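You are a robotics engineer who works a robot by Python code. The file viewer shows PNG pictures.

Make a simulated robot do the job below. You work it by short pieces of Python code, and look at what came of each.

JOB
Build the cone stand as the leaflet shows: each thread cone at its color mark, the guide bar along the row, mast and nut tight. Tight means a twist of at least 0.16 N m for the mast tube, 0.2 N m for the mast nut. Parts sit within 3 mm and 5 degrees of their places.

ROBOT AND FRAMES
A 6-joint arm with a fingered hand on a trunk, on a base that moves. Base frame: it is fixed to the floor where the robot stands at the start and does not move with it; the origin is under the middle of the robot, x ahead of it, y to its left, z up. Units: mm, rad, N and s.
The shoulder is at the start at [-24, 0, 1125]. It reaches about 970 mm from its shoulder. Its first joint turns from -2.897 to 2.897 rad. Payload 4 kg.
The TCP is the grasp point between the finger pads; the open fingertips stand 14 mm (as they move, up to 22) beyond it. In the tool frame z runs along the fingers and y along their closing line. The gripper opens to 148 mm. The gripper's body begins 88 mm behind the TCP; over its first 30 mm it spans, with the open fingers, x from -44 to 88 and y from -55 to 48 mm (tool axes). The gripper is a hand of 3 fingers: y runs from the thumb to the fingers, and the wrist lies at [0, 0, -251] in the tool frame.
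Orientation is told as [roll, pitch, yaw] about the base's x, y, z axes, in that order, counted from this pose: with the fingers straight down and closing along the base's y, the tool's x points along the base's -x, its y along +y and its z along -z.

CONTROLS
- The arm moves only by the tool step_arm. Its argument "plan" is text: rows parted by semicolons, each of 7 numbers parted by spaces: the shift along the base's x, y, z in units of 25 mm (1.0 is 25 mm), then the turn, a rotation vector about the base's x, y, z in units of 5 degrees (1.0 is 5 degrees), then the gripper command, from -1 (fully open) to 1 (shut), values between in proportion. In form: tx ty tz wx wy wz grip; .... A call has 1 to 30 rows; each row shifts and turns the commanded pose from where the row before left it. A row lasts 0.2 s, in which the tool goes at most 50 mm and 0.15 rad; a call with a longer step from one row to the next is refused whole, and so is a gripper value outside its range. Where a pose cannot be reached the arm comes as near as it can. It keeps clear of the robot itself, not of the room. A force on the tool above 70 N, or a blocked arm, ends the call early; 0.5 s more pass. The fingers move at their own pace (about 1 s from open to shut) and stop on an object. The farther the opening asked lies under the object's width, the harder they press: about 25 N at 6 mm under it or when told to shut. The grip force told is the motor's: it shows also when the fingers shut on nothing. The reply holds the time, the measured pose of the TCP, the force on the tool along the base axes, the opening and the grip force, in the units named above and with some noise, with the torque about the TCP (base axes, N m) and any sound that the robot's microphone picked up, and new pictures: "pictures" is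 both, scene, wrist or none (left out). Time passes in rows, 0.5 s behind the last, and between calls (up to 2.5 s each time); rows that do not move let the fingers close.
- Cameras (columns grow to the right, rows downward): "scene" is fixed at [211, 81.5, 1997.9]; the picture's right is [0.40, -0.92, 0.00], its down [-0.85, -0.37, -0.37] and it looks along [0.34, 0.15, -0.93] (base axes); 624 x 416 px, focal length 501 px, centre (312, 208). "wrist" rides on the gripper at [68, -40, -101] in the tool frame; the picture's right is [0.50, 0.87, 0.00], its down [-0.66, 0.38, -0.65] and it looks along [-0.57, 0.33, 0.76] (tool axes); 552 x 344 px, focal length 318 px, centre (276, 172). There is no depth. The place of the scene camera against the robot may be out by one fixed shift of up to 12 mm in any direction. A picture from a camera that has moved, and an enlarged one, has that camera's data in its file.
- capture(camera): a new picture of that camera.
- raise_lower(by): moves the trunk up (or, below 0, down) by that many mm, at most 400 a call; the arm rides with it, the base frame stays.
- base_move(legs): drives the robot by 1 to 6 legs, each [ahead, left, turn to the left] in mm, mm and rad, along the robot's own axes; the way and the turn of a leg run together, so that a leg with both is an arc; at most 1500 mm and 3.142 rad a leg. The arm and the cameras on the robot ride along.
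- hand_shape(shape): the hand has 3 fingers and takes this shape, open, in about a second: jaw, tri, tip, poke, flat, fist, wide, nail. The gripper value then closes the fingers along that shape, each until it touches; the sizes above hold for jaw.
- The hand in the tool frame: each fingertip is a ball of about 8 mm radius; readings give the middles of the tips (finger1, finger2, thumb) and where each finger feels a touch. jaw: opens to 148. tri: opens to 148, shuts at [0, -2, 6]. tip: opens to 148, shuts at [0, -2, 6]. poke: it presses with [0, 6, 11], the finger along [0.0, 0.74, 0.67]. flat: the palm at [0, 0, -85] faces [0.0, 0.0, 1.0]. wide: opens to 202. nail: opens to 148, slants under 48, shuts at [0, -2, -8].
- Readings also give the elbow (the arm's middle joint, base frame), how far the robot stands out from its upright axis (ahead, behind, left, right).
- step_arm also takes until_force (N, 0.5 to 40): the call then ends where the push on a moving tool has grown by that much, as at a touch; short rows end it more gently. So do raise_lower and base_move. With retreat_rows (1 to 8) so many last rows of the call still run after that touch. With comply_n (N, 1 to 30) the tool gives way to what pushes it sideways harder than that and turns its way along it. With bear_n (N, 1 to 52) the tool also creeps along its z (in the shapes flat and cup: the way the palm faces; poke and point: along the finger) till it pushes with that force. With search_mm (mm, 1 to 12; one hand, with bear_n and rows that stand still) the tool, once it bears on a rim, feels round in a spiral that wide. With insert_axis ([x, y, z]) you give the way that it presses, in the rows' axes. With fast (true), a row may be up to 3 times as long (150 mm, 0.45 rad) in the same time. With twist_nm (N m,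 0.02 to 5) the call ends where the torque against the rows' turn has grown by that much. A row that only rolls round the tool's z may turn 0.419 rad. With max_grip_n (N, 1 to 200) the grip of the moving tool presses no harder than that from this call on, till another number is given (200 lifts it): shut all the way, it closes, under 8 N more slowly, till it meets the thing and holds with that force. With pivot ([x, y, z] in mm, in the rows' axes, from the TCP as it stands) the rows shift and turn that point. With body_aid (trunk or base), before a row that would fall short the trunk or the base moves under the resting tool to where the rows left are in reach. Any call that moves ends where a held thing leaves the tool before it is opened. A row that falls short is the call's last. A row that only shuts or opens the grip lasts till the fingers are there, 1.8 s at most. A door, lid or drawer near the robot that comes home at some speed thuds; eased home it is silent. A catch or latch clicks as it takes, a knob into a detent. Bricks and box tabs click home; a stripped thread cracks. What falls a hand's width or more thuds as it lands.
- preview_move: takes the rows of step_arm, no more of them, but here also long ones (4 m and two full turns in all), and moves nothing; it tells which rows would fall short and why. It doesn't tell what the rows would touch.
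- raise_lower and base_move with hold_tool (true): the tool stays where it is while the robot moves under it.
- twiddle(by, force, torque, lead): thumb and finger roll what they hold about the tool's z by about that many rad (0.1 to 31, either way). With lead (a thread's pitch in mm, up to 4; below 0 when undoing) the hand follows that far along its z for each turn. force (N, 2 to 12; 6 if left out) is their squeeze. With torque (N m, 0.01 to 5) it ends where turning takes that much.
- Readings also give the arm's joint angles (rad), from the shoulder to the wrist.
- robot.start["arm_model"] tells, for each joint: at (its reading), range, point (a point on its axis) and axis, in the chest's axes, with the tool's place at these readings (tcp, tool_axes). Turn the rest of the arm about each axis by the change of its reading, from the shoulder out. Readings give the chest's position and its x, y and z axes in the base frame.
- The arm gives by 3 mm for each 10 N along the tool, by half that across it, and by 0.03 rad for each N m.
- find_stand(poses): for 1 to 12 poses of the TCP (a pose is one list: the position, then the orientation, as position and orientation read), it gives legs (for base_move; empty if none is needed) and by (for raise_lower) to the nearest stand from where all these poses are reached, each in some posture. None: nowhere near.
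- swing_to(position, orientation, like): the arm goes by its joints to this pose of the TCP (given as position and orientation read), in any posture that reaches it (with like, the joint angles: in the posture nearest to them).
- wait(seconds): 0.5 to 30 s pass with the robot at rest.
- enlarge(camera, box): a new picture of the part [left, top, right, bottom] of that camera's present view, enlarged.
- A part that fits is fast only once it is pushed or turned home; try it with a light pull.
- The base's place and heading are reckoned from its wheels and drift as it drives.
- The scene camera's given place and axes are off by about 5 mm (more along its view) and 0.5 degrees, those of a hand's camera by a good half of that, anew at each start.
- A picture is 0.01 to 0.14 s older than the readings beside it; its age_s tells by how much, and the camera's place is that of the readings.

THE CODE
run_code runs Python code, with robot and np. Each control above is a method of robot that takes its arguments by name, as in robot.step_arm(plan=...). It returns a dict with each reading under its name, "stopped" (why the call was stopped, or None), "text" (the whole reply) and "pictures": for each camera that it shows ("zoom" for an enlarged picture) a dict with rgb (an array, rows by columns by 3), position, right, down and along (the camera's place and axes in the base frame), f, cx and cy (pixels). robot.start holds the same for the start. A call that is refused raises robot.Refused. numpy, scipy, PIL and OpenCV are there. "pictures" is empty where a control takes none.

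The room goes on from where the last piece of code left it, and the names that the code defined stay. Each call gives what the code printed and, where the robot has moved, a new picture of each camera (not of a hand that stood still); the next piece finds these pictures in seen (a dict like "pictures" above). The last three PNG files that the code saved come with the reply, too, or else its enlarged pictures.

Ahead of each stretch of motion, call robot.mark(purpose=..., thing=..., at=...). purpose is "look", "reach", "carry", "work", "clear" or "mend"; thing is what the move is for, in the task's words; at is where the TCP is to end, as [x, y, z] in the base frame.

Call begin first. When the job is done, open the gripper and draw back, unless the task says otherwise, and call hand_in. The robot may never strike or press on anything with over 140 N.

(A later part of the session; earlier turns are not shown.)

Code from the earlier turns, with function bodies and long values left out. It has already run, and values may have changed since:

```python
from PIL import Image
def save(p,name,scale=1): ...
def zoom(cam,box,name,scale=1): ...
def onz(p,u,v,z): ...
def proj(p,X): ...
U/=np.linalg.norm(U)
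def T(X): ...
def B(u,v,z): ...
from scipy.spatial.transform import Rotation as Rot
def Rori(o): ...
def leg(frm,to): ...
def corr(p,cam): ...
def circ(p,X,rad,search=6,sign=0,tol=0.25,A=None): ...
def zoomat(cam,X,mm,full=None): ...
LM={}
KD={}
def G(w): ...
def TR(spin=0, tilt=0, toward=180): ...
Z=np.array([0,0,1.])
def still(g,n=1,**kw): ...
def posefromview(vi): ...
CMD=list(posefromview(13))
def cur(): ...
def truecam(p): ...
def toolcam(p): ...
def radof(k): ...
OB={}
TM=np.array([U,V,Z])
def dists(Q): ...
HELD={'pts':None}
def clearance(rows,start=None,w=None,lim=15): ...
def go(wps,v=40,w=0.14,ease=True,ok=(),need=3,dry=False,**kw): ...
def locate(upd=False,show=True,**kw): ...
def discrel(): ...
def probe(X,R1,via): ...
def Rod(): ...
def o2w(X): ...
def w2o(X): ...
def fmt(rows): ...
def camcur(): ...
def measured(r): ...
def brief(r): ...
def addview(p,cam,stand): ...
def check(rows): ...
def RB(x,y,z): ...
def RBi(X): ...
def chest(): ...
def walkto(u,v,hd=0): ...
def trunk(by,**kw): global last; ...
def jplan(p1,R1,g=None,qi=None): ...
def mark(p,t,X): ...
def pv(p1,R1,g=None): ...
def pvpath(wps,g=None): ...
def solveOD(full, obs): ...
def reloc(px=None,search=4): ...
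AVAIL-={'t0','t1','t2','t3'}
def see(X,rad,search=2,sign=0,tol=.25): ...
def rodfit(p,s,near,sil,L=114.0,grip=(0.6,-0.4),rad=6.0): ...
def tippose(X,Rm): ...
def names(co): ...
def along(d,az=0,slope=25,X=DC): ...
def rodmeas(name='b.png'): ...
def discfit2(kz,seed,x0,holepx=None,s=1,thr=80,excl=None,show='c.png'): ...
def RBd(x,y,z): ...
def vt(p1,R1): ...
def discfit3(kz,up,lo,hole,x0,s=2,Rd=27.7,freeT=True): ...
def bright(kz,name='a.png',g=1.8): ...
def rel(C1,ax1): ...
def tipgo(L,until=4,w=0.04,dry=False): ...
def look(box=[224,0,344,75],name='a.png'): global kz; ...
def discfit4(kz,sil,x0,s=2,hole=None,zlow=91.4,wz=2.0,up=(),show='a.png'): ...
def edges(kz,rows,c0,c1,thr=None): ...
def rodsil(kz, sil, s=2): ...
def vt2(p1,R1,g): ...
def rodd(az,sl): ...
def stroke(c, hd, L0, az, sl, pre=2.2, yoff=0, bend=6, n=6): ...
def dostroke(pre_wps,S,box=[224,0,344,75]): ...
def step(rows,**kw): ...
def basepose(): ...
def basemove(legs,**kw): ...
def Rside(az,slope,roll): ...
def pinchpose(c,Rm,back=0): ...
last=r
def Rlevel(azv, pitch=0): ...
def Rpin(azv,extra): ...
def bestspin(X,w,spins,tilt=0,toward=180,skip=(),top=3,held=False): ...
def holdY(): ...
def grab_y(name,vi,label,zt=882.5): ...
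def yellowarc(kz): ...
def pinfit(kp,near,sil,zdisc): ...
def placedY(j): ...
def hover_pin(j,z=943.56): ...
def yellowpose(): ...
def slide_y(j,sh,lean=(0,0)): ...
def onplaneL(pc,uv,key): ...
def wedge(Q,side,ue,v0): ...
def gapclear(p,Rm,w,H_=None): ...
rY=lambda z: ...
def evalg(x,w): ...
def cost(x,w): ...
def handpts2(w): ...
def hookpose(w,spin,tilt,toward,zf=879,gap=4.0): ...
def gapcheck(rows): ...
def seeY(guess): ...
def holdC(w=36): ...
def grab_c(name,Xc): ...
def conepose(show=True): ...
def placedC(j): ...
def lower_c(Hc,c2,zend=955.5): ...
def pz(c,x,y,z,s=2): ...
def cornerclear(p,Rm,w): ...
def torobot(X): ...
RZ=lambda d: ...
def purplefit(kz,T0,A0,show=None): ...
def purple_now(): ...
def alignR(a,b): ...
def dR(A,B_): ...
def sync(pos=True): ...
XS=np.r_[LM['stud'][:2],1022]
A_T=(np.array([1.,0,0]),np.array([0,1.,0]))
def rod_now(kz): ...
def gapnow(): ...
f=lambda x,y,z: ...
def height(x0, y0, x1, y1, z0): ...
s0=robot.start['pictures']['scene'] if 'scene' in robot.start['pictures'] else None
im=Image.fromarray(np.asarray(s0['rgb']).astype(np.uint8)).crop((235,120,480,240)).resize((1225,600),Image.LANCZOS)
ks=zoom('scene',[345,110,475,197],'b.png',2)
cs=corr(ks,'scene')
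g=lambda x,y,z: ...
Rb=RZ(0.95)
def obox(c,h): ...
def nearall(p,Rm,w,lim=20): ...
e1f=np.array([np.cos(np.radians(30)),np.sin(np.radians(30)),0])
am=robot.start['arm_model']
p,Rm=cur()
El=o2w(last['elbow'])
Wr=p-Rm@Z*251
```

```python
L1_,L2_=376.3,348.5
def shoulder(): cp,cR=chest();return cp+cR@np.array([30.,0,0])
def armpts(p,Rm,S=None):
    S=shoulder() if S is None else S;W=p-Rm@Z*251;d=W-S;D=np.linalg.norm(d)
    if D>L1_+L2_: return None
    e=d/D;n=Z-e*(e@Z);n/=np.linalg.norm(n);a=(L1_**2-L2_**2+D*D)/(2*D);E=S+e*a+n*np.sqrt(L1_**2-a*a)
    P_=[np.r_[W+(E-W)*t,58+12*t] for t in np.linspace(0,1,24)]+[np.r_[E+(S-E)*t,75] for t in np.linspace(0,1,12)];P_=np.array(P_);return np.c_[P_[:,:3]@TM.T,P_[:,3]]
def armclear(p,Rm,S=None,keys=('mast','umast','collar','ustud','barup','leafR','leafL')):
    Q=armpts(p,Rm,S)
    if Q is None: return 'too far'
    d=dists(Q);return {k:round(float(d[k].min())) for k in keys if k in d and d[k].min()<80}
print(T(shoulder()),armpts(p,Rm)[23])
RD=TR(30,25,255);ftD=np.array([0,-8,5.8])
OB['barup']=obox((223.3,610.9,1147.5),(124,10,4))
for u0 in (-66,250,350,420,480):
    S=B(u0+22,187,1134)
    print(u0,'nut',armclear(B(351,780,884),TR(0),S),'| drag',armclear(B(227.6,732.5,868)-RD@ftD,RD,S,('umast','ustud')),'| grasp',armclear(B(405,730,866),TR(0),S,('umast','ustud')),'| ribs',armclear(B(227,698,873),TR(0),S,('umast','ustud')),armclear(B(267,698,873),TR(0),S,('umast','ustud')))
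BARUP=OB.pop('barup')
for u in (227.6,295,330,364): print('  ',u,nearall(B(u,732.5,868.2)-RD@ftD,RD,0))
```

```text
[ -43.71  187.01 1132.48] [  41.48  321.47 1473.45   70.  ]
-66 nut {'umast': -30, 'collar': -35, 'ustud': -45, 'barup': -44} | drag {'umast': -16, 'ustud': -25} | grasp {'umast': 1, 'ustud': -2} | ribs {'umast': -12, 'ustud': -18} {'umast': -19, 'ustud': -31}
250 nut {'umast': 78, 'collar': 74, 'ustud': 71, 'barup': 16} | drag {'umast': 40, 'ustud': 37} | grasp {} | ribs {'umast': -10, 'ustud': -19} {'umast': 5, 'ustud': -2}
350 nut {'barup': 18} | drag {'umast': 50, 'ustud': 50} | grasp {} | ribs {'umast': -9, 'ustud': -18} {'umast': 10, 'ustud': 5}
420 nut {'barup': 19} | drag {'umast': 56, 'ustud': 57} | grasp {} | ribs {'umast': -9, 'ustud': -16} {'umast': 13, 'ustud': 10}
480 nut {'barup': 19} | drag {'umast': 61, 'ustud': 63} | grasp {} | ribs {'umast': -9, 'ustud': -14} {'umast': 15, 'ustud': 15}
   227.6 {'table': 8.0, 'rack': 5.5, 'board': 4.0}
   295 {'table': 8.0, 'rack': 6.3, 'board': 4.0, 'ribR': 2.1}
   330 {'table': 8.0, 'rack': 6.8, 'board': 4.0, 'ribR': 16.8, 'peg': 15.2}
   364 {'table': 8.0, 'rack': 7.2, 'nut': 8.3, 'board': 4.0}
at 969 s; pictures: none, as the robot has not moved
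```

```python
def armpts(p,Rm,S=None):
    S=shoulder() if S is None else S;W=p-Rm@Z*251;d=W-S;D=np.linalg.norm(d);zc=chest()[1][:,2]
    if D>L1_+L2_: return None
    e=d/D;n=zc-e*(e@zc);n/=np.linalg.norm(n);a=(L1_**2-L2_**2+D*D)/(2*D);E=S+e*a+n*np.sqrt(L1_**2-a*a)
    P_=[np.r_[W+(E-W)*t,56+10*t] for t in np.linspace(0,1,24)]+[np.r_[E+(S-E)*t,75] for t in np.linspace(0,1,12)];P_=np.array(P_);return np.c_[P_[:,:3]@TM.T,P_[:,3]]
print(armpts(p,Rm)[23])
OB['barup']=BARUP
for u0 in (380,450,520):
    S=B(u0+22,192,1133)
    print(u0,'nut',armclear(B(351,780,884),TR(0),S),'| drag',armclear(B(227.6,732.5,868)-RD@ftD,RD,S,('umast','ustud')),'| grasp',armclear(B(405,730,866),TR(0),S,('umast','ustud')),'| ribs',armclear(B(267,698,873),TR(0),S,('umast','ustud')))
OB.pop('barup')
p,Rm=cur()
mark('clear','upper mast',p+Z*50)
r=still(G(32))
wps=[(p+Z*14,None,G(32),12),(p+Z*44,None,G(32),25),(B(275,650,1205),TR(8),G(32))]
r=go(wps,ok=('umast','collar','ustud'))
Xq,rad,e,dbg=see(np.r_[LM['stud'][:2],1144.5],9,5,1,tol=.15) if zoomat('wrist',np.r_[LM['stud'][:2],1144.5],10) is not None else (XS,0,0,None);print('collar',T(Xq),rad,e)
```

```text
[  15.82  338.86 1471.59   66.  ]
380 nut {'barup': 21} | drag {'umast': 49, 'ustud': 48} | grasp {} | ribs {'umast': 10, 'ustud': 5}
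450 nut {'barup': 20} | drag {'umast': 56, 'ustud': 56} | grasp {} | ribs {'umast': 13, 'ustud': 11}
520 nut {'barup': 20} | drag {'umast': 63, 'ustud': 65} | grasp {} | ribs {'umast': 17, 'ustud': 16}
t 970.0 uvz [ 221.52  608.99 1136.84] ori [ 0.   -0.52  0.96] F [-0.4   0.46  0.1 ] M [0.035, 0.01, 0.03] w 32.7 ff 0.0 j7 -1.721  
   > mean force: [-0.09, 0.11, -0.59]
   > joints allow a turn about the tool's z of: [4.712, -1.222]
   cmd [ 223.09  608.41 1136.09]
6 rows; near: {'collar': (2.6, 1), 'umast': (5.6, 1), 'ustud': (8.6, 2)}
t 971.7 uvz [ 273.22  651.23 1206.74] ori [0.34 0.4  8.36] F [-0.49 -0.9   1.4 ] M [0.027, 0.017, -0.02] w 32.3 ff 0.0 j7 -1.859  
   > joints allow a turn about the tool's z of: [4.712, -1.047]
   cmd [ 275.  650. 1205.]
collar [ 223.66  607.35 1144.5 ] 9.305641565816265 0.05234445285532084
at 972 s; pictures: scene, wrist, 4044_zoom.png, 4046_zoom.png
```

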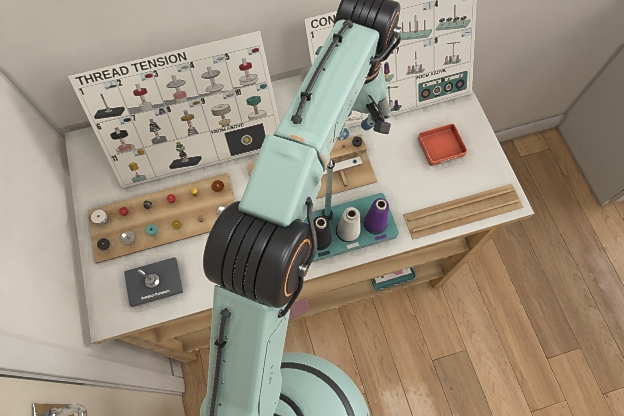

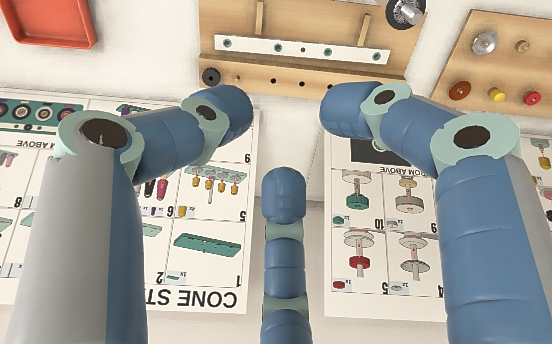

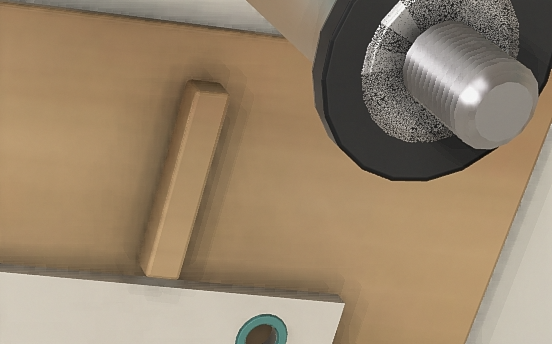

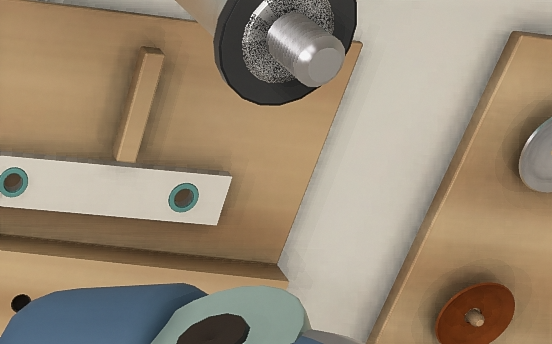

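```python
X=B(430,198,0);lg=leg(basepose(),[X[0],X[1],basepose()[2]]);print(lg)
mark('reach','guide bar',B(227.6,732.5,872))
r=basemove([lg],hold_tool=True);print(r['stopped'])
sync()
w_=robot.capture(camera='wrist')['pictures']['wrist'];save(w_,'a.png',2)
tc=corr(truecam(w_),'wrist');print({k:proj(tc,LM[k]).round() for k in ('b1','b2','bc','b3','b4')})
```

```text
[-465.9706880561309, -171.6782568764277, 0.0]
t 982.1 uvz [ 278.3   651.18 1206.35] ori [0.46 0.23 8.24] F [-0.12 -1.08 -0.5 ] M [0.0, 0.0, -0.01] w 32.3 ff 0.0 j7 -0.901  
   cmd [ 278.3   651.18 1206.35]
robot [434.96 192.03] 69.8 [357.0, 273.0, 345.0, 437.0]
None
{'b1': array([380.,  57.]), 'b2': array([331.,  52.]), 'bc': array([306.,  50.]), 'b3': array([281.,  48.]), 'b4': array([230.,  44.])}
at 982 s; pictures: scene, wrist, a.png
```

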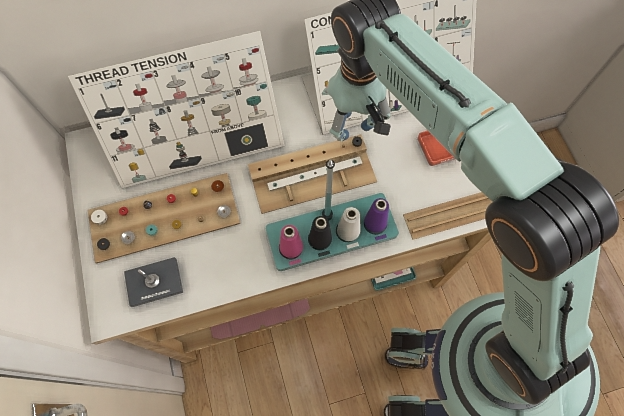

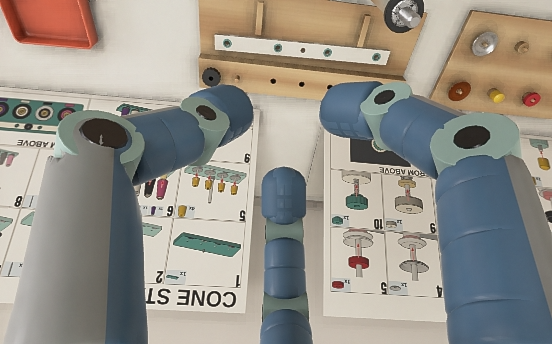

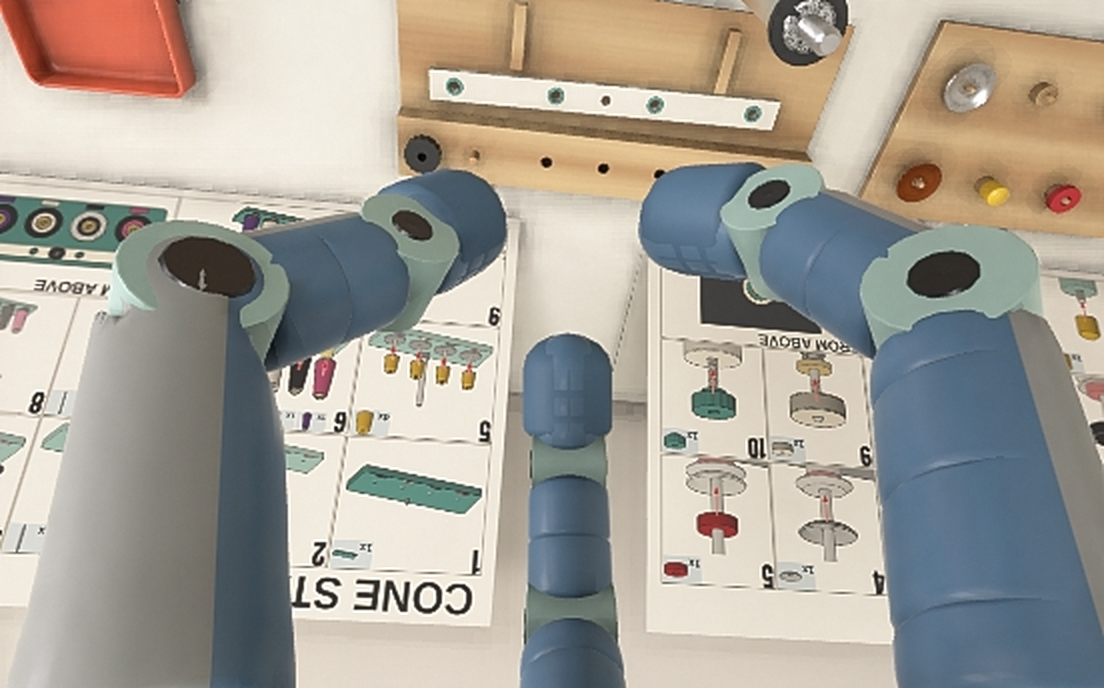

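```python
reloc({'b1':(376.3,56.7),'b2':(327.3,52.3),'bc':(302.8,50.2),'b3':(278.2,48),'b4':(227.3,43.3)})
print(T(CMD[0]),dR(CMD[1],Rod()@Rori(last['orientation'])),T(measured(last)[0]))
def scenecirc(X,rad,search=4,sign=0,tol=.15):
    return circ(corr(zoomat('scene',X,rad*1.5+search+1),'scene'),X,rad,search,sign,tol)
ims=[]
for j in range(4):
    Xq,rad,e,dbg=scenecirc(np.r_[LM[f'h{j}'][:2],988.7],8.2);print('cone',j,T(Xq-LM[f'h{j}'])[:2],round(rad,2),round(e,3));ims.append(dbg)
Xq,rad,e,dbg=scenecirc(np.r_[LM['stud'][:2],1144.5],9,5,1);print('collar',T(Xq),rad,e);ims.append(dbg)
Xq,rad,e,dbg=scenecirc(LM['bc'],3.55,3,0);print('bc',T(Xq-LM['bc']),rad,e)
Image.fromarray(np.hstack(ims)).save('p.png')
kz=zoomat('scene',B(225,570,950),105);save(kz,'a.png',2)
```

```text
OD [3.34 0.45] -0.6 res 0.434 tcp [ 273.51  651.07 1207.39] robot [431.42 192.3 ] 69.9
view 58 ['b3', 'b4', 'bc', 'b2', 'b1']
pnp [ 273.41  650.93 1207.18] minus cmd [-0.1  -0.14 -0.21] rot [ 0.   -0.06  0.13] res [0.01, 0.06, 0.04, 0.02, 0.07]
OD [3.73 0.24] -0.43 res 0.11599999999999999 tcp [ 273.78  651.13 1206.74] robot [433.1  192.68] 70.1
[ 273.78  651.13 1206.74] [-0.14 -0.23  0.05] [ 273.85  650.94 1206.35]
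cone 0 [ 1.08 -1.36] 8.21 0.022
cone 1 [ 1.49 -1.35] 8.2 0.022
cone 2 [ 1.09 -1.01] 8.2 0.026
cone 3 [-0.79  1.49] 8.2 0.024
collar [ 222.51  610.23 1144.5 ] 9.362415569345286 0.16062723756456712
bc [0.06 0.07 0.  ] 3.4926037238432084 0.022473421722126324
at 982 s; pictures: m.png, p.png, a.png
```

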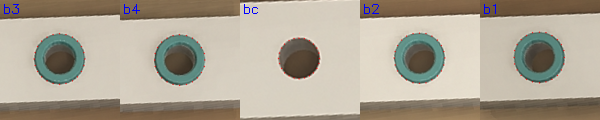

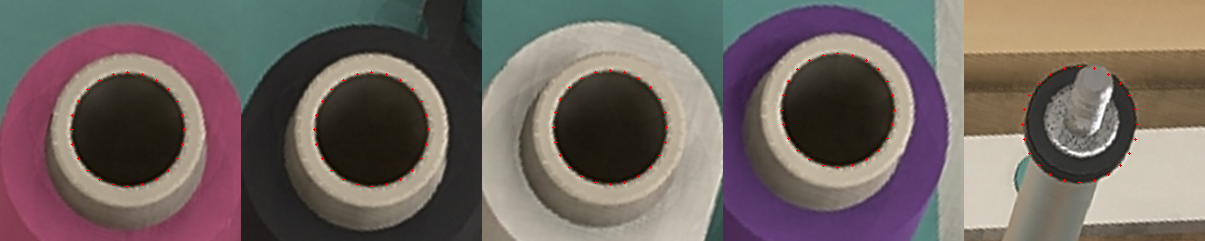

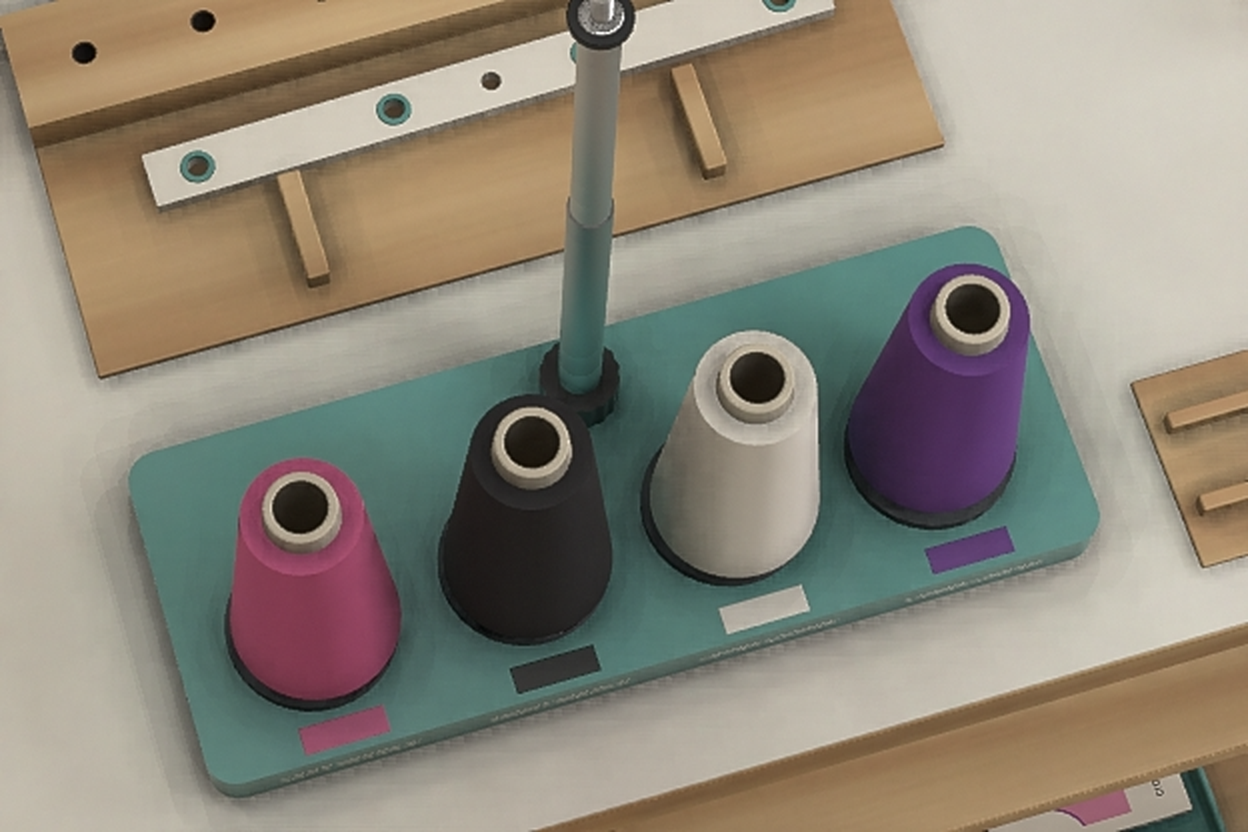

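```python
def armrows(rows,keys=('mast','umast','collar','ustud','barup','leafR','leafL')):
    p,Rm=cur();best={};S=shoulder();zc=None
    for i,row in enumerate(rows):
        for t in (.5,.5):
            p=p+np.array(row[:3])*25*t;Rm=Rot.from_rotvec(np.radians(np.array(row[3:6])*5*t)).as_matrix()@Rm;c=armclear(p,Rm,S,keys)
            if isinstance(c,str): best['far']=(0,i);continue
            for k,v in c.items():
                if v<best.get(k,(1e9,))[0]: best[k]=(v,i)
    print('arm:',best);return best
RD=TR(31,25,256);BC=LM['bc'].copy();hv=np.r_[BC[:2],861.5+8+30]-RD@ftD
wps=[(B(295,705,1150),TR(14,5,256),G(20)),(B(262,730,1010),TR(26,20,256),G(6)),(hv,RD,1,25)]
rows=go(wps,dry=True);armrows(rows);print(check(rows))
print(pvpath([(B(295,705,1150),TR(14,5,256)),(hv,RD),(hv-Z*30,RD),(hv-Z*30+U*137,RD),(B(405,725,890),TR(2)),(B(405,725,865),TR(2))]))
```

```text
12 rows; near: {}
arm: {'collar': (58, 11), 'ustud': (60, 11), 'umast': (62, 11)}
every row is in reach
every row is in reach
at 982 s; pictures: scene, wrist
```

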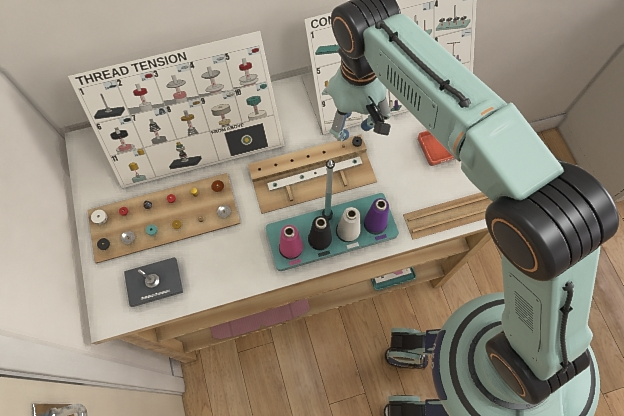

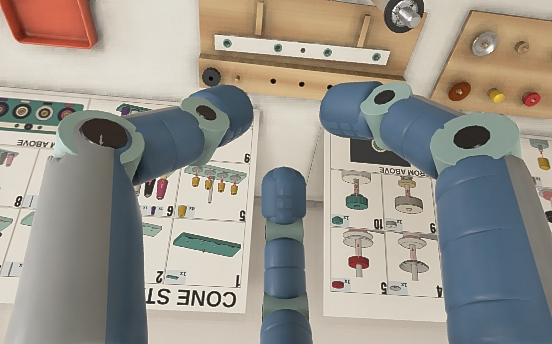

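```python
mark('reach','guide bar',hv-Z*30)
r=go(wps,max_grip_n=14);print(r['fingertips'])
vi=locate()
w_=robot.capture(camera='wrist')['pictures']['wrist'];save(w_,'a.png',2)
Xq,rad,e,dbg=see(BC,3.5,4,0,tol=.15);print('bc',T(Xq-BC),rad,e)
```

```text
12 rows; near: {}
t 985.0 uvz [224.83 732.44 906.53] ori [24.24 -6.3  29.84] F [-0.26  0.47  0.3 ] M [0.008, -0.006, -0.01] w 0.0 ff 14.0 j7 -2.035  
   > joints allow a turn about the tool's z of: [5.061, -0.873]
   cmd [222.72 731.54 908.02]
[[5.7, 2.5, 5.8], [-5.9, 3.1, 6.3], [-0.2, -6.1, 5.4]]
view 60 ['b3', 'bc', 'b2']
pnp [223.5  731.76 907.03] minus cmd [ 0.78  0.22 -0.99] rot [-0.04 -0.14 -0.28] res [0.05, 0.06, 0.11]
bc [-1.57  0.42  0.  ] 3.591000496296584 0.00971914245484962
at 985 s; pictures: scene, wrist, m.png, a.png
```

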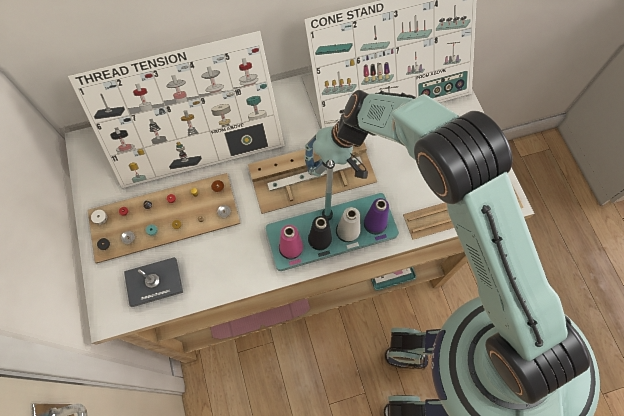

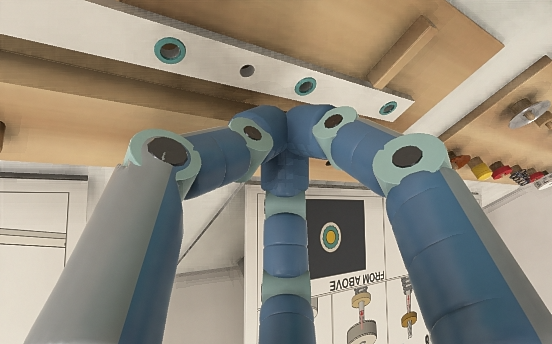

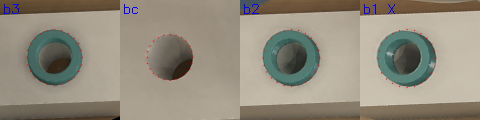

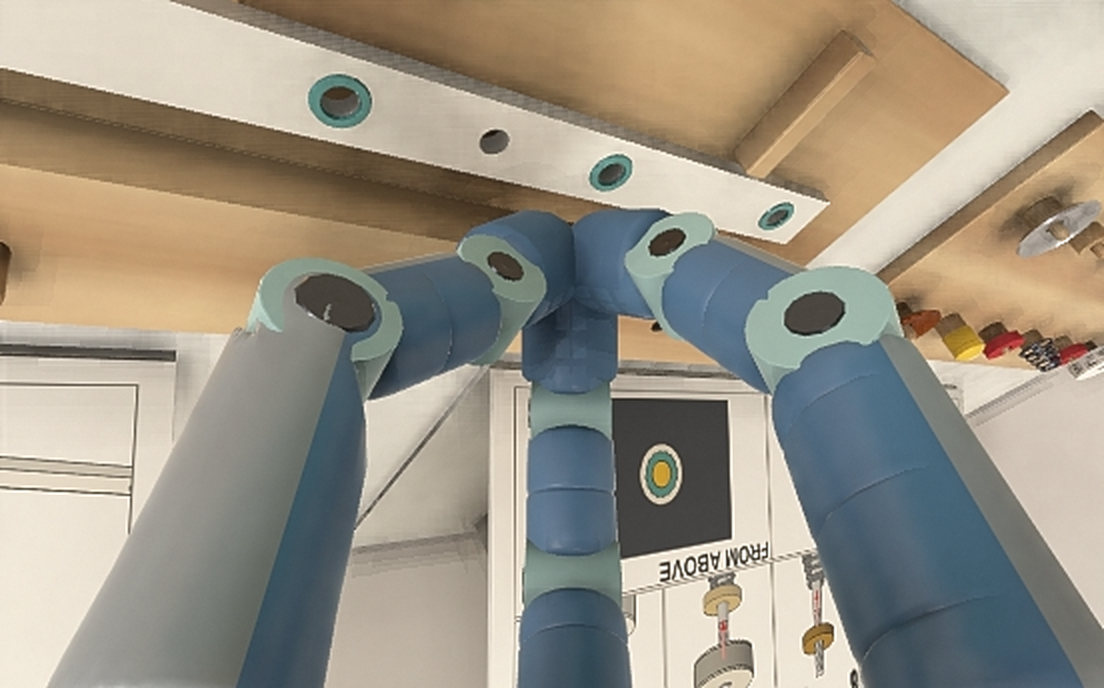

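```python
CMD[:]=posefromview(vi);p,Rm=cur();ftD=np.array([-0.2,-6.1,5.5])
tg=np.r_[BC[:2],861.5+8]-Rm@ftD
r=go([(tg+Z*8,None,1,8),(tg-Z*5,None,1,1.6)],until_force=2.5,ok=tuple(OB),ease=False);print(r['touch'],T(cur()[0]+cur()[1]@ftD))
w_=robot.capture(camera='wrist')['pictures']['wrist'];save(w_,'a.png',2)
```

```text
11 rows; near: {'board': (-2.7, 10), 'table': (1.3, 10), 'rack': (2.0, 10)}
t 987.5 uvz [224.53 732.57 876.78] ori [24.24 -6.3  29.84] F [ 0.78 -0.    0.9 ] M [0.032, -0.04, 0.0] w 0.0 ff 13.8 j7 -2.103 STOP stopped in row 9: the force on the tool changed by as much as was asked; the commanded pose now lies on the row's line, as far along as the tool got
   > joints allow a turn about the tool's z of: [5.061, -0.873]
   cmd [224.31 731.47 876.8 ]
Traceback (most recent call last):
  File "code297", line 3, in <module>
    r=go([(tg+Z*8,None,1,8),(tg-Z*5,None,1,1.6)],until_force=2.5,ok=tuple(OB),ease=False);print(r['touch'],T(cur()[0]+cur()[1]@ftD))
                                                                                                ~^^^^^^^^^
KeyError: 'touch'
at 988 s; pictures: scene, wrist
```

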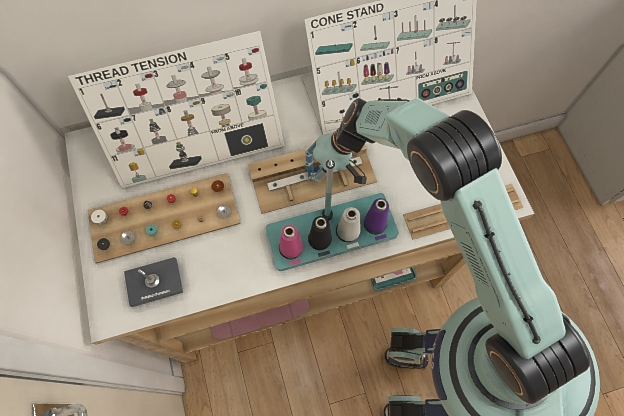

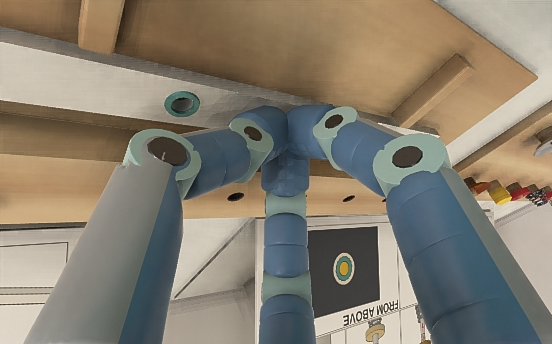

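```python
p,Rm=cur();dv=B(134,2.3,0);sp_=np.r_[0.3,0.6,np.ones(15),0.6,0.3];sp_/=sp_.sum()
rows=[list(dv*s/25)+[0,0,0,1] for s in sp_]
print(clearance(rows));armrows(rows);print(check(rows))
mark('work','guide bar',p+dv)
for k in ('b1','b2','b3','b4','bc'): AVAIL.discard(k)
r=step(rows,bear_n=3,insert_axis=[0,0,-1]);print(r['text'][-300:])
kz=zoomat('scene',B(370,730,860),110);save(kz,'a.png',2)
```

```text
{'ribR': (0.2, 9), 'board': (2.1, 0), 'rack': (4.4, 18), 'nut': (6.0, 17), 'table': (6.1, 0), 'peg': (13.3, 12)}
arm: {'umast': (57, 0), 'collar': (53, 0), 'ustud': (57, 0)}
every row is in reach
t 991.8 uvz [358.58 734.49 876.44] ori [24.24 -6.3  29.84] F [-0.27  0.62  3.4 ] M [0.026, -0.047, 0.0] w 0.0 ff 13.6 j7 -2.334  
   > joints allow a turn about the tool's z of: [5.236, -0.698]
   cmd [358.19 733.8  876.53]
 the tool's z of: [5.236, -0.698]
trunk travel left (down, up): [-282.0, 35.0]
robot x, y, heading: [426.3, -207.2, 1.928]
stands out: [281.0, 272.0, 345.0, 550.0]
chest position: [446.7, -253.1, 1136.9]
chest axes: [[-0.3465, 0.9298, -0.1241], [-0.9371, -0.3492, -0.0002], [-0.0435, 0.1162, 0.9923]]
at 992 s; pictures: scene, wrist, a.png
```

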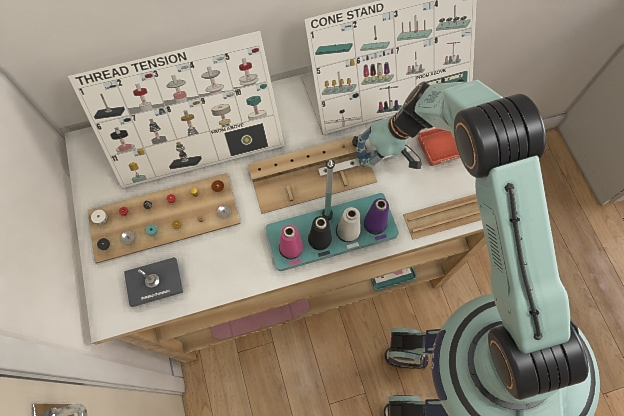

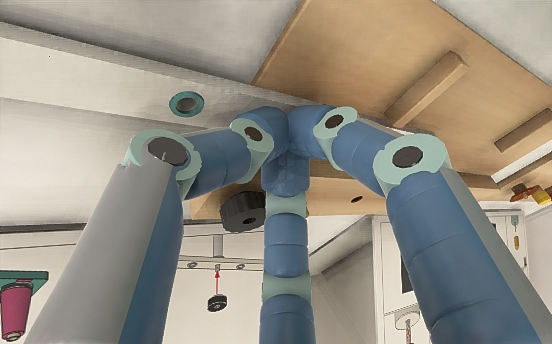

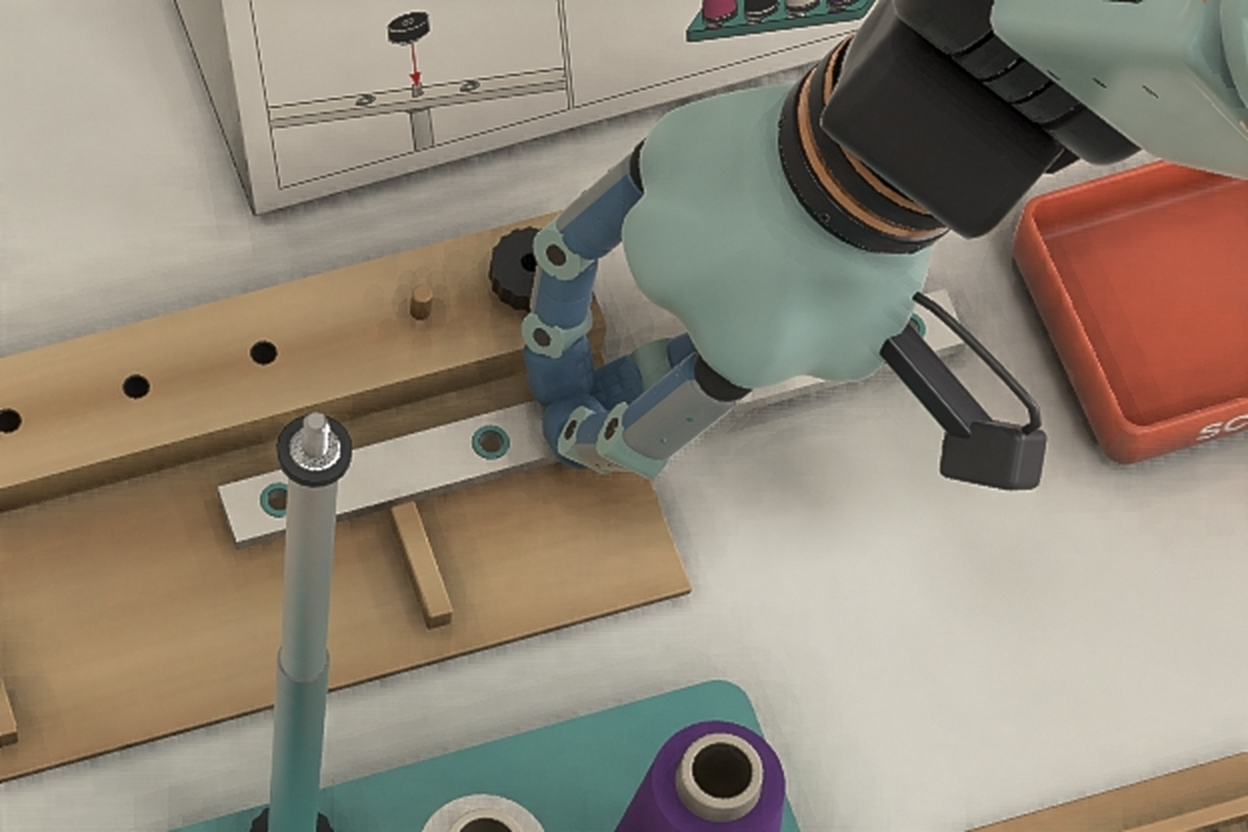

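```python
rb=radof('b2');print(rb,KD['b2'])
Xb2,rad,e,dbg=scenecirc(B(326,733.5,862.2),rb,5,KD['b2'][1],.1);print('b2',T(Xb2),rad,e)
Xb3,rad,e,dbg=see(B(396,736,862.2),rb,5,KD['b3'][1],.1);print('b3',T(Xb3),rad,e)
db=(Xb3-Xb2)/np.linalg.norm(Xb3-Xb2);yaw=np.degrees(np.arctan2(T(db)[1],T(db)[0]));print(yaw,'centre',T((Xb2+Xb3)/2))
p,Rm=cur();RG_=TR(2.3);GP=Xb3+db*(405-T(Xb3)[0]);nb=np.cross(Z,db)
hv=np.r_[(GP-nb*6.5)[:2],902]
wps=[(p+Z*12,None,1,8),(p+B(14,-3,34),TR(22,16,256),G(14),14),(hv,RG_,G(40),14)]
rows=go(wps,dry=True);armrows(rows)
mark('reach','guide bar',np.r_[hv[:2],865.5])
r=go(wps,ok=('board','table'))
w_=robot.capture(camera='wrist')['pictures']['wrist'];save(w_,'a.png',2)
```

```text
6.18 (5.8, 1)
b2 [325.14 733.52 862.2 ] 6.044636806003955 0.034261434031479854
b3 [395.89 734.5  862.2 ] 6.157738998363688 0.07042412210255246
0.7970331634480516 centre [360.52 734.01 862.2 ]
8 rows; near: {'board': (3.5, 0), 'rack': (5.1, 0), 'nut': (6.7, 0), 'table': (7.5, 0)}
arm: {}
8 rows; near: {'board': (3.5, 0), 'rack': (5.1, 0), 'nut': (6.7, 0), 'table': (7.5, 0)}
t 993.8 uvz [405.07 729.38 899.83] ori [ 0.29 -0.23  2.97] F [-0.01  0.14 -0.4 ] M [-0.003, 0.028, 0.0] w 40.1 ff 0.1 j7 -1.136  
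   > joints allow a turn about the tool's z of: [4.014, -1.745]
   cmd [405.09 728.13 902.  ]
at 994 s; pictures: scene, wrist, a.png
```

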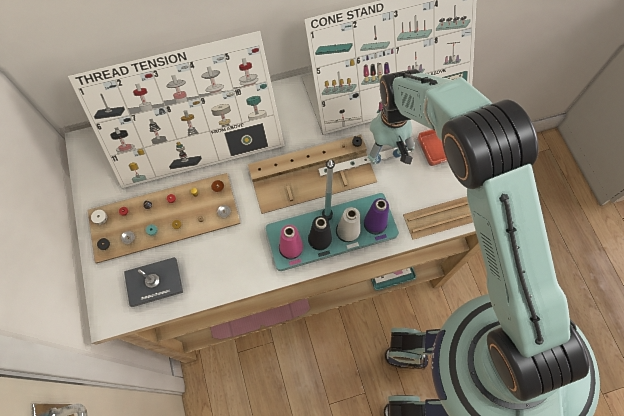

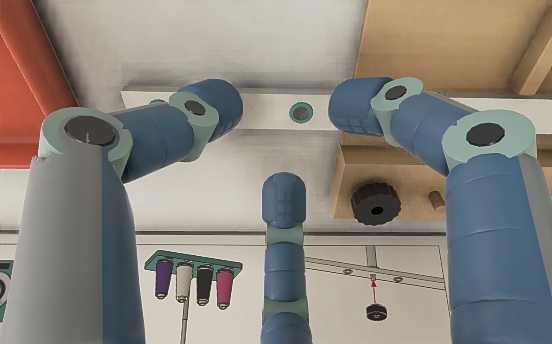

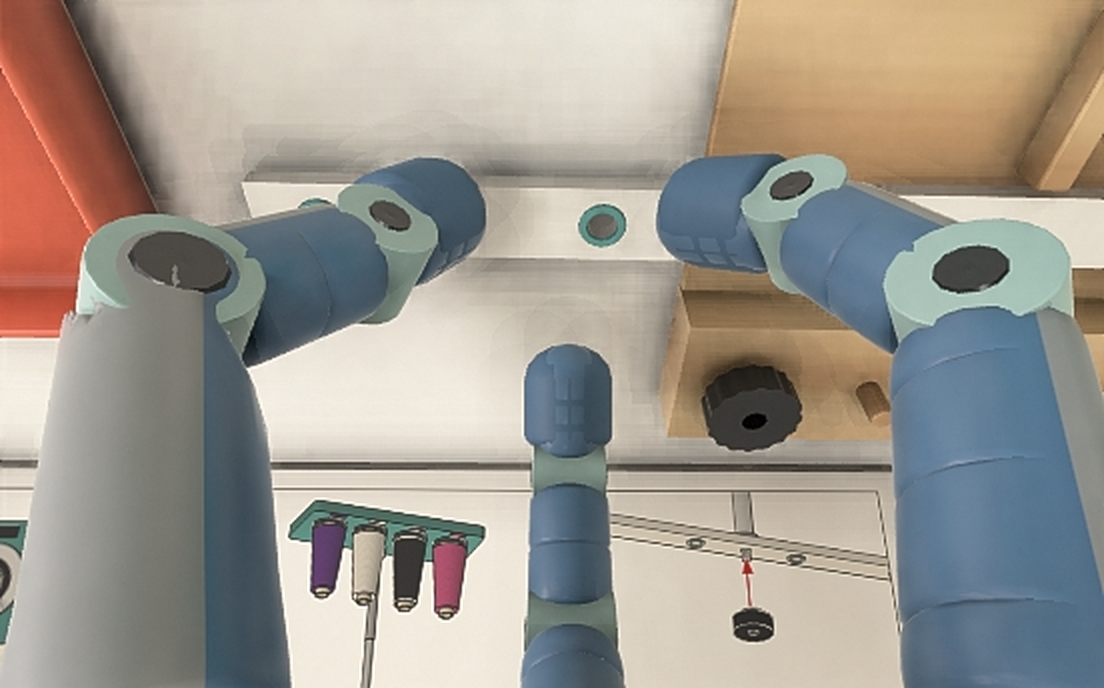

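```python
sync();print(T(CMD[0]),dR(CMD[1],TR(0)))
Xb3,rad,e,dbg=see(B(396,734.5,862.2),rb,4,1,.1);print('b3',T(Xb3),rad,e)
kz=zoom('wrist',[100,60,400,170],'a.png',2);tk=corr(truecam(kz),'wrist');print(np.asarray(kz['rgb']).shape)
tw_=corr(truecam(w_),'wrist');f=lambda x,y,z:T(onz(tw_,x/2,y/2,z)).round(1)
print('front top',f(244,182,861.3),f(560,188,861.3),f(1000,196,861.3),'back top',f(560,259,861.3),f(1090,268,861.3))
print('board edge',f(735,5,855.5),f(709,150,855.5),f(682,290,855.5))
Xs3,rad,e,dbg=scenecirc(B(325.2,733.5,862.2),rb,3,1,.1);print('b2',T(Xs3),rad,e)
Xs3,rad,e,dbg=scenecirc(B(465,735.5,862.2),rb,4,1,.1);print('b4',T(Xs3),rad,e)
print([T(CMD[0]+CMD[1]@np.array(t)).round(1) for t in last['fingertips']])
```

```text
[405.07 729.38 899.83] [0.23 0.17 2.51]
b3 [395.97 735.62 862.2 ] 6.069949247420613 0.03968534525754853
(344, 552, 3)
front top [482.3 727.4 861.3] [407.  726.1 861.3] [300.3 724.2 861.3] back top [406.1 746.3 861.3] [265.9 743.9 861.3]
board edge [372.5 686.3 855.5] [371.6 717.8 855.5] [370.9 759.3 855.5]
b2 [325.65 733.12 862.2 ] 6.0354673976481426 0.03256512043853089
b4 [465.45 735.38 862.2 ] 5.782243539359026 0.0929303861166934
[array([380.7, 714.8, 893.8]), array([403.4, 757.4, 893.7]), array([429.8, 716.4, 893.9])]
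at 994 s; pictures: a.png
```

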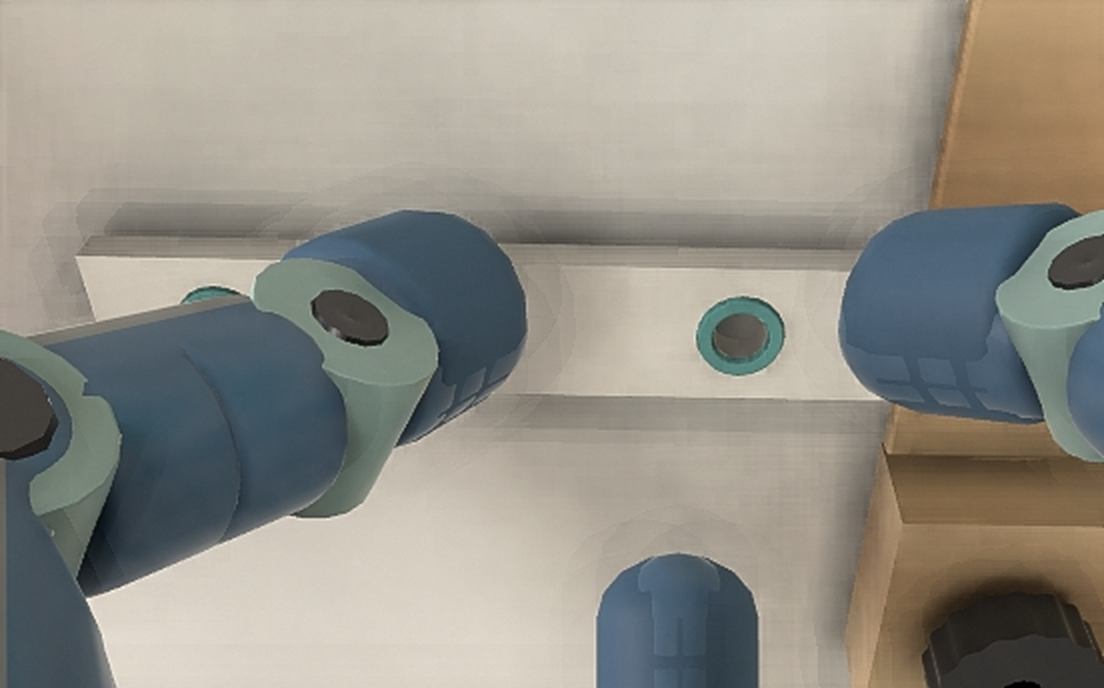

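```python
p,Rm=cur();Rg=TR(1.4);q=np.r_[(p+B(0,-0.2,0))[:2],0]
r=go([(q+Z*876,Rg,G(40),8),(q+Z*862,Rg,G(40),1.6)],until_force=2.5,ok=tuple(OB),ease=False);print(r.get('touch'))
w_=robot.capture(camera='wrist')['pictures']['wrist'];save(w_,'a.png',2)
print([T(CMD[0]+CMD[1]@np.array(t)).round(1) for t in last['fingertips']])
```

```text
12 rows; near: {'table': (-6.0, 11), 'board': (-3.4, 11)}
t 996.7 uvz [406.25 728.31 865.96] ori [ 0.17 -0.06  2.05] F [-0.53 -0.47 -0.1 ] M [0.036, -0.004, 0.01] w 40.4 ff 0.1 j7 -1.131 STOP stopped in row 10: the force on the tool changed by as much as was asked; the commanded pose now lies on the row's line, as far along as the tool got
   > joints allow a turn about the tool's z of: [4.014, -1.745]
   cmd [405.07 729.18 865.97]
None
[array([380.4, 715. , 859.9]), array([403.9, 757.2, 859.8]), array([429.6, 715.7, 860.1])]
at 997 s; pictures: scene, wrist, a.png
```

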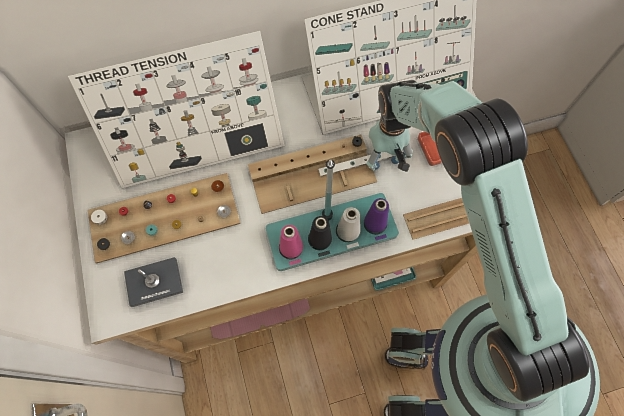

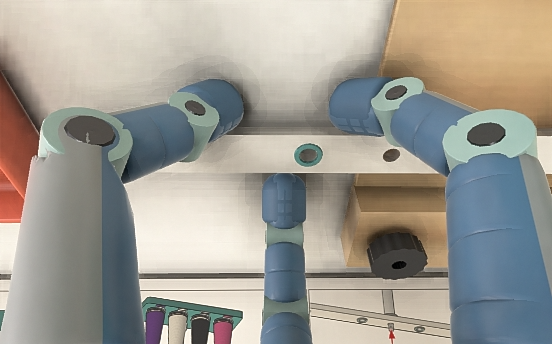

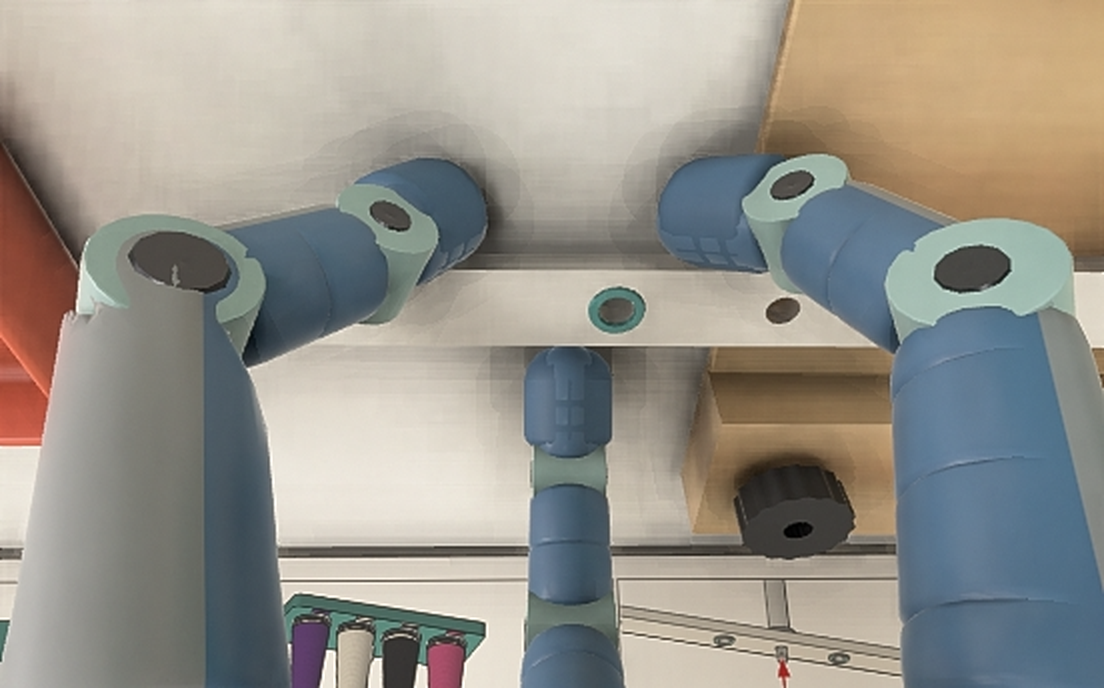

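```python
def barfit(g3,gc,show='p.png'):
    # eyelet b3 and the middle hole in the hand's frame, depth from their size
    out=[];ims=[]
    for g_,rad,sg in((g3,RB3,1),(gc,RBC,1)):
        full=toolcam(robot.capture(camera='wrist')['pictures']['wrist']);uv=proj(full,g_)
        zp=robot.enlarge(camera='wrist',box=[int(uv[0]-46),int(uv[1]-29),int(uv[0]+46),int(uv[1]+29)])['pictures']['zoom'];tc=toolcam(zp)
        c,r_,e,dbg=circ(tc,np.array(g_,float),rad,3,sg,tol=.12,A=A_T);o=tc['position'];out.append((c,r_,o+(c-o)*rad/r_));ims.append(dbg);print(c,round(r_,3),round(e,3),'by size',out[-1][2])
    Image.fromarray(np.hstack(ims)).save(show);return out
p,Rm=cur();RB3,RBC=6.05,3.55
g3=Rm.T@(B(396,735.8,862.2)-p);gc=Rm.T@(B(361,735.2,861.3)-p)
o_=barfit(g3,gc);print(T(p+Rm@o_[0][0]),T(p+Rm@o_[1][0]))
vb=T(p+Rm@o_[0][0])[1]+0.15;dvv=vb-5.0-T(p)[1];print(dvv)
r=step([list(B(0,dvv/2,-0.15)/25)+[0,0,0,G(34)],list(B(0,dvv/2,-0.15)/25)+[0,0,0,G(29)]],max_grip_n=16)
r=still(1);print(r['fingertips'])
w_=robot.capture(camera='wrist')['pictures']['wrist'];save(w_,'a.png',2)
p,Rm=cur();g3=Rm.T@(B(396,735.8,862.2)-p);gc=Rm.T@(B(361,735.2,861.3)-p)
try: BREF=barfit(g3,gc)
except Exception as e: print(e)
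```

```text
[-0.96 11.8   3.79] 6.121 0.049 by size [-0.21 11.19  2.57]
[15.82 42.72  4.76] 3.569 0.011 by size [16.08 42.27  4.2 ]
[395.15 735.66 862.2 ] [359.97 735.68 861.3 ]
1.633208783958139
t 997.8 uvz [406.19 730.17 866.  ] ori [ 0.23 -0.06  1.94] F [-0.23  0.19  3.6 ] M [-0.024, 0.033, -0.04] w 29.7 ff 10.8 j7 -1.127  
   > touch: [[7.4, 4.5, 8.0], [-12.9, 7.0, 4.5], [-4.3, -13.7, 9.0]]
   > joints allow a turn about the tool's z of: [4.014, -1.745]
   cmd [405.07 730.81 865.67]
t 998.4 uvz [406.31 730.13 866.15] ori [ 0.17 -0.23  1.71] F [-1.22 -0.68  3.5 ] M [0.011, -0.049, -0.07] w 28.6 ff 15.9 j7 -1.126  
   > mean force: [-0.09, 0.49, 3.06]
   > touch: [[7.6, 2.3, 8.5], [-12.8, 8.1, 4.3], [-3.9, -12.5, 9.2]]
   > joints allow a turn about the tool's z of: [4.014, -1.745]
   cmd [405.07 730.81 865.67]
[[11.3, 0.5, 1.5], [-17.5, 11.0, 4.1], [0.2, -13.9, 2.0]]
[ 0.22 11.8   3.49] 5.853 0.04 by size [-1.91 13.56  7.01]
[19.82 40.85  4.46] 3.681 0.069 by size [21.38 37.97  0.71]
at 998 s; pictures: scene, wrist, a.png, p.png
```

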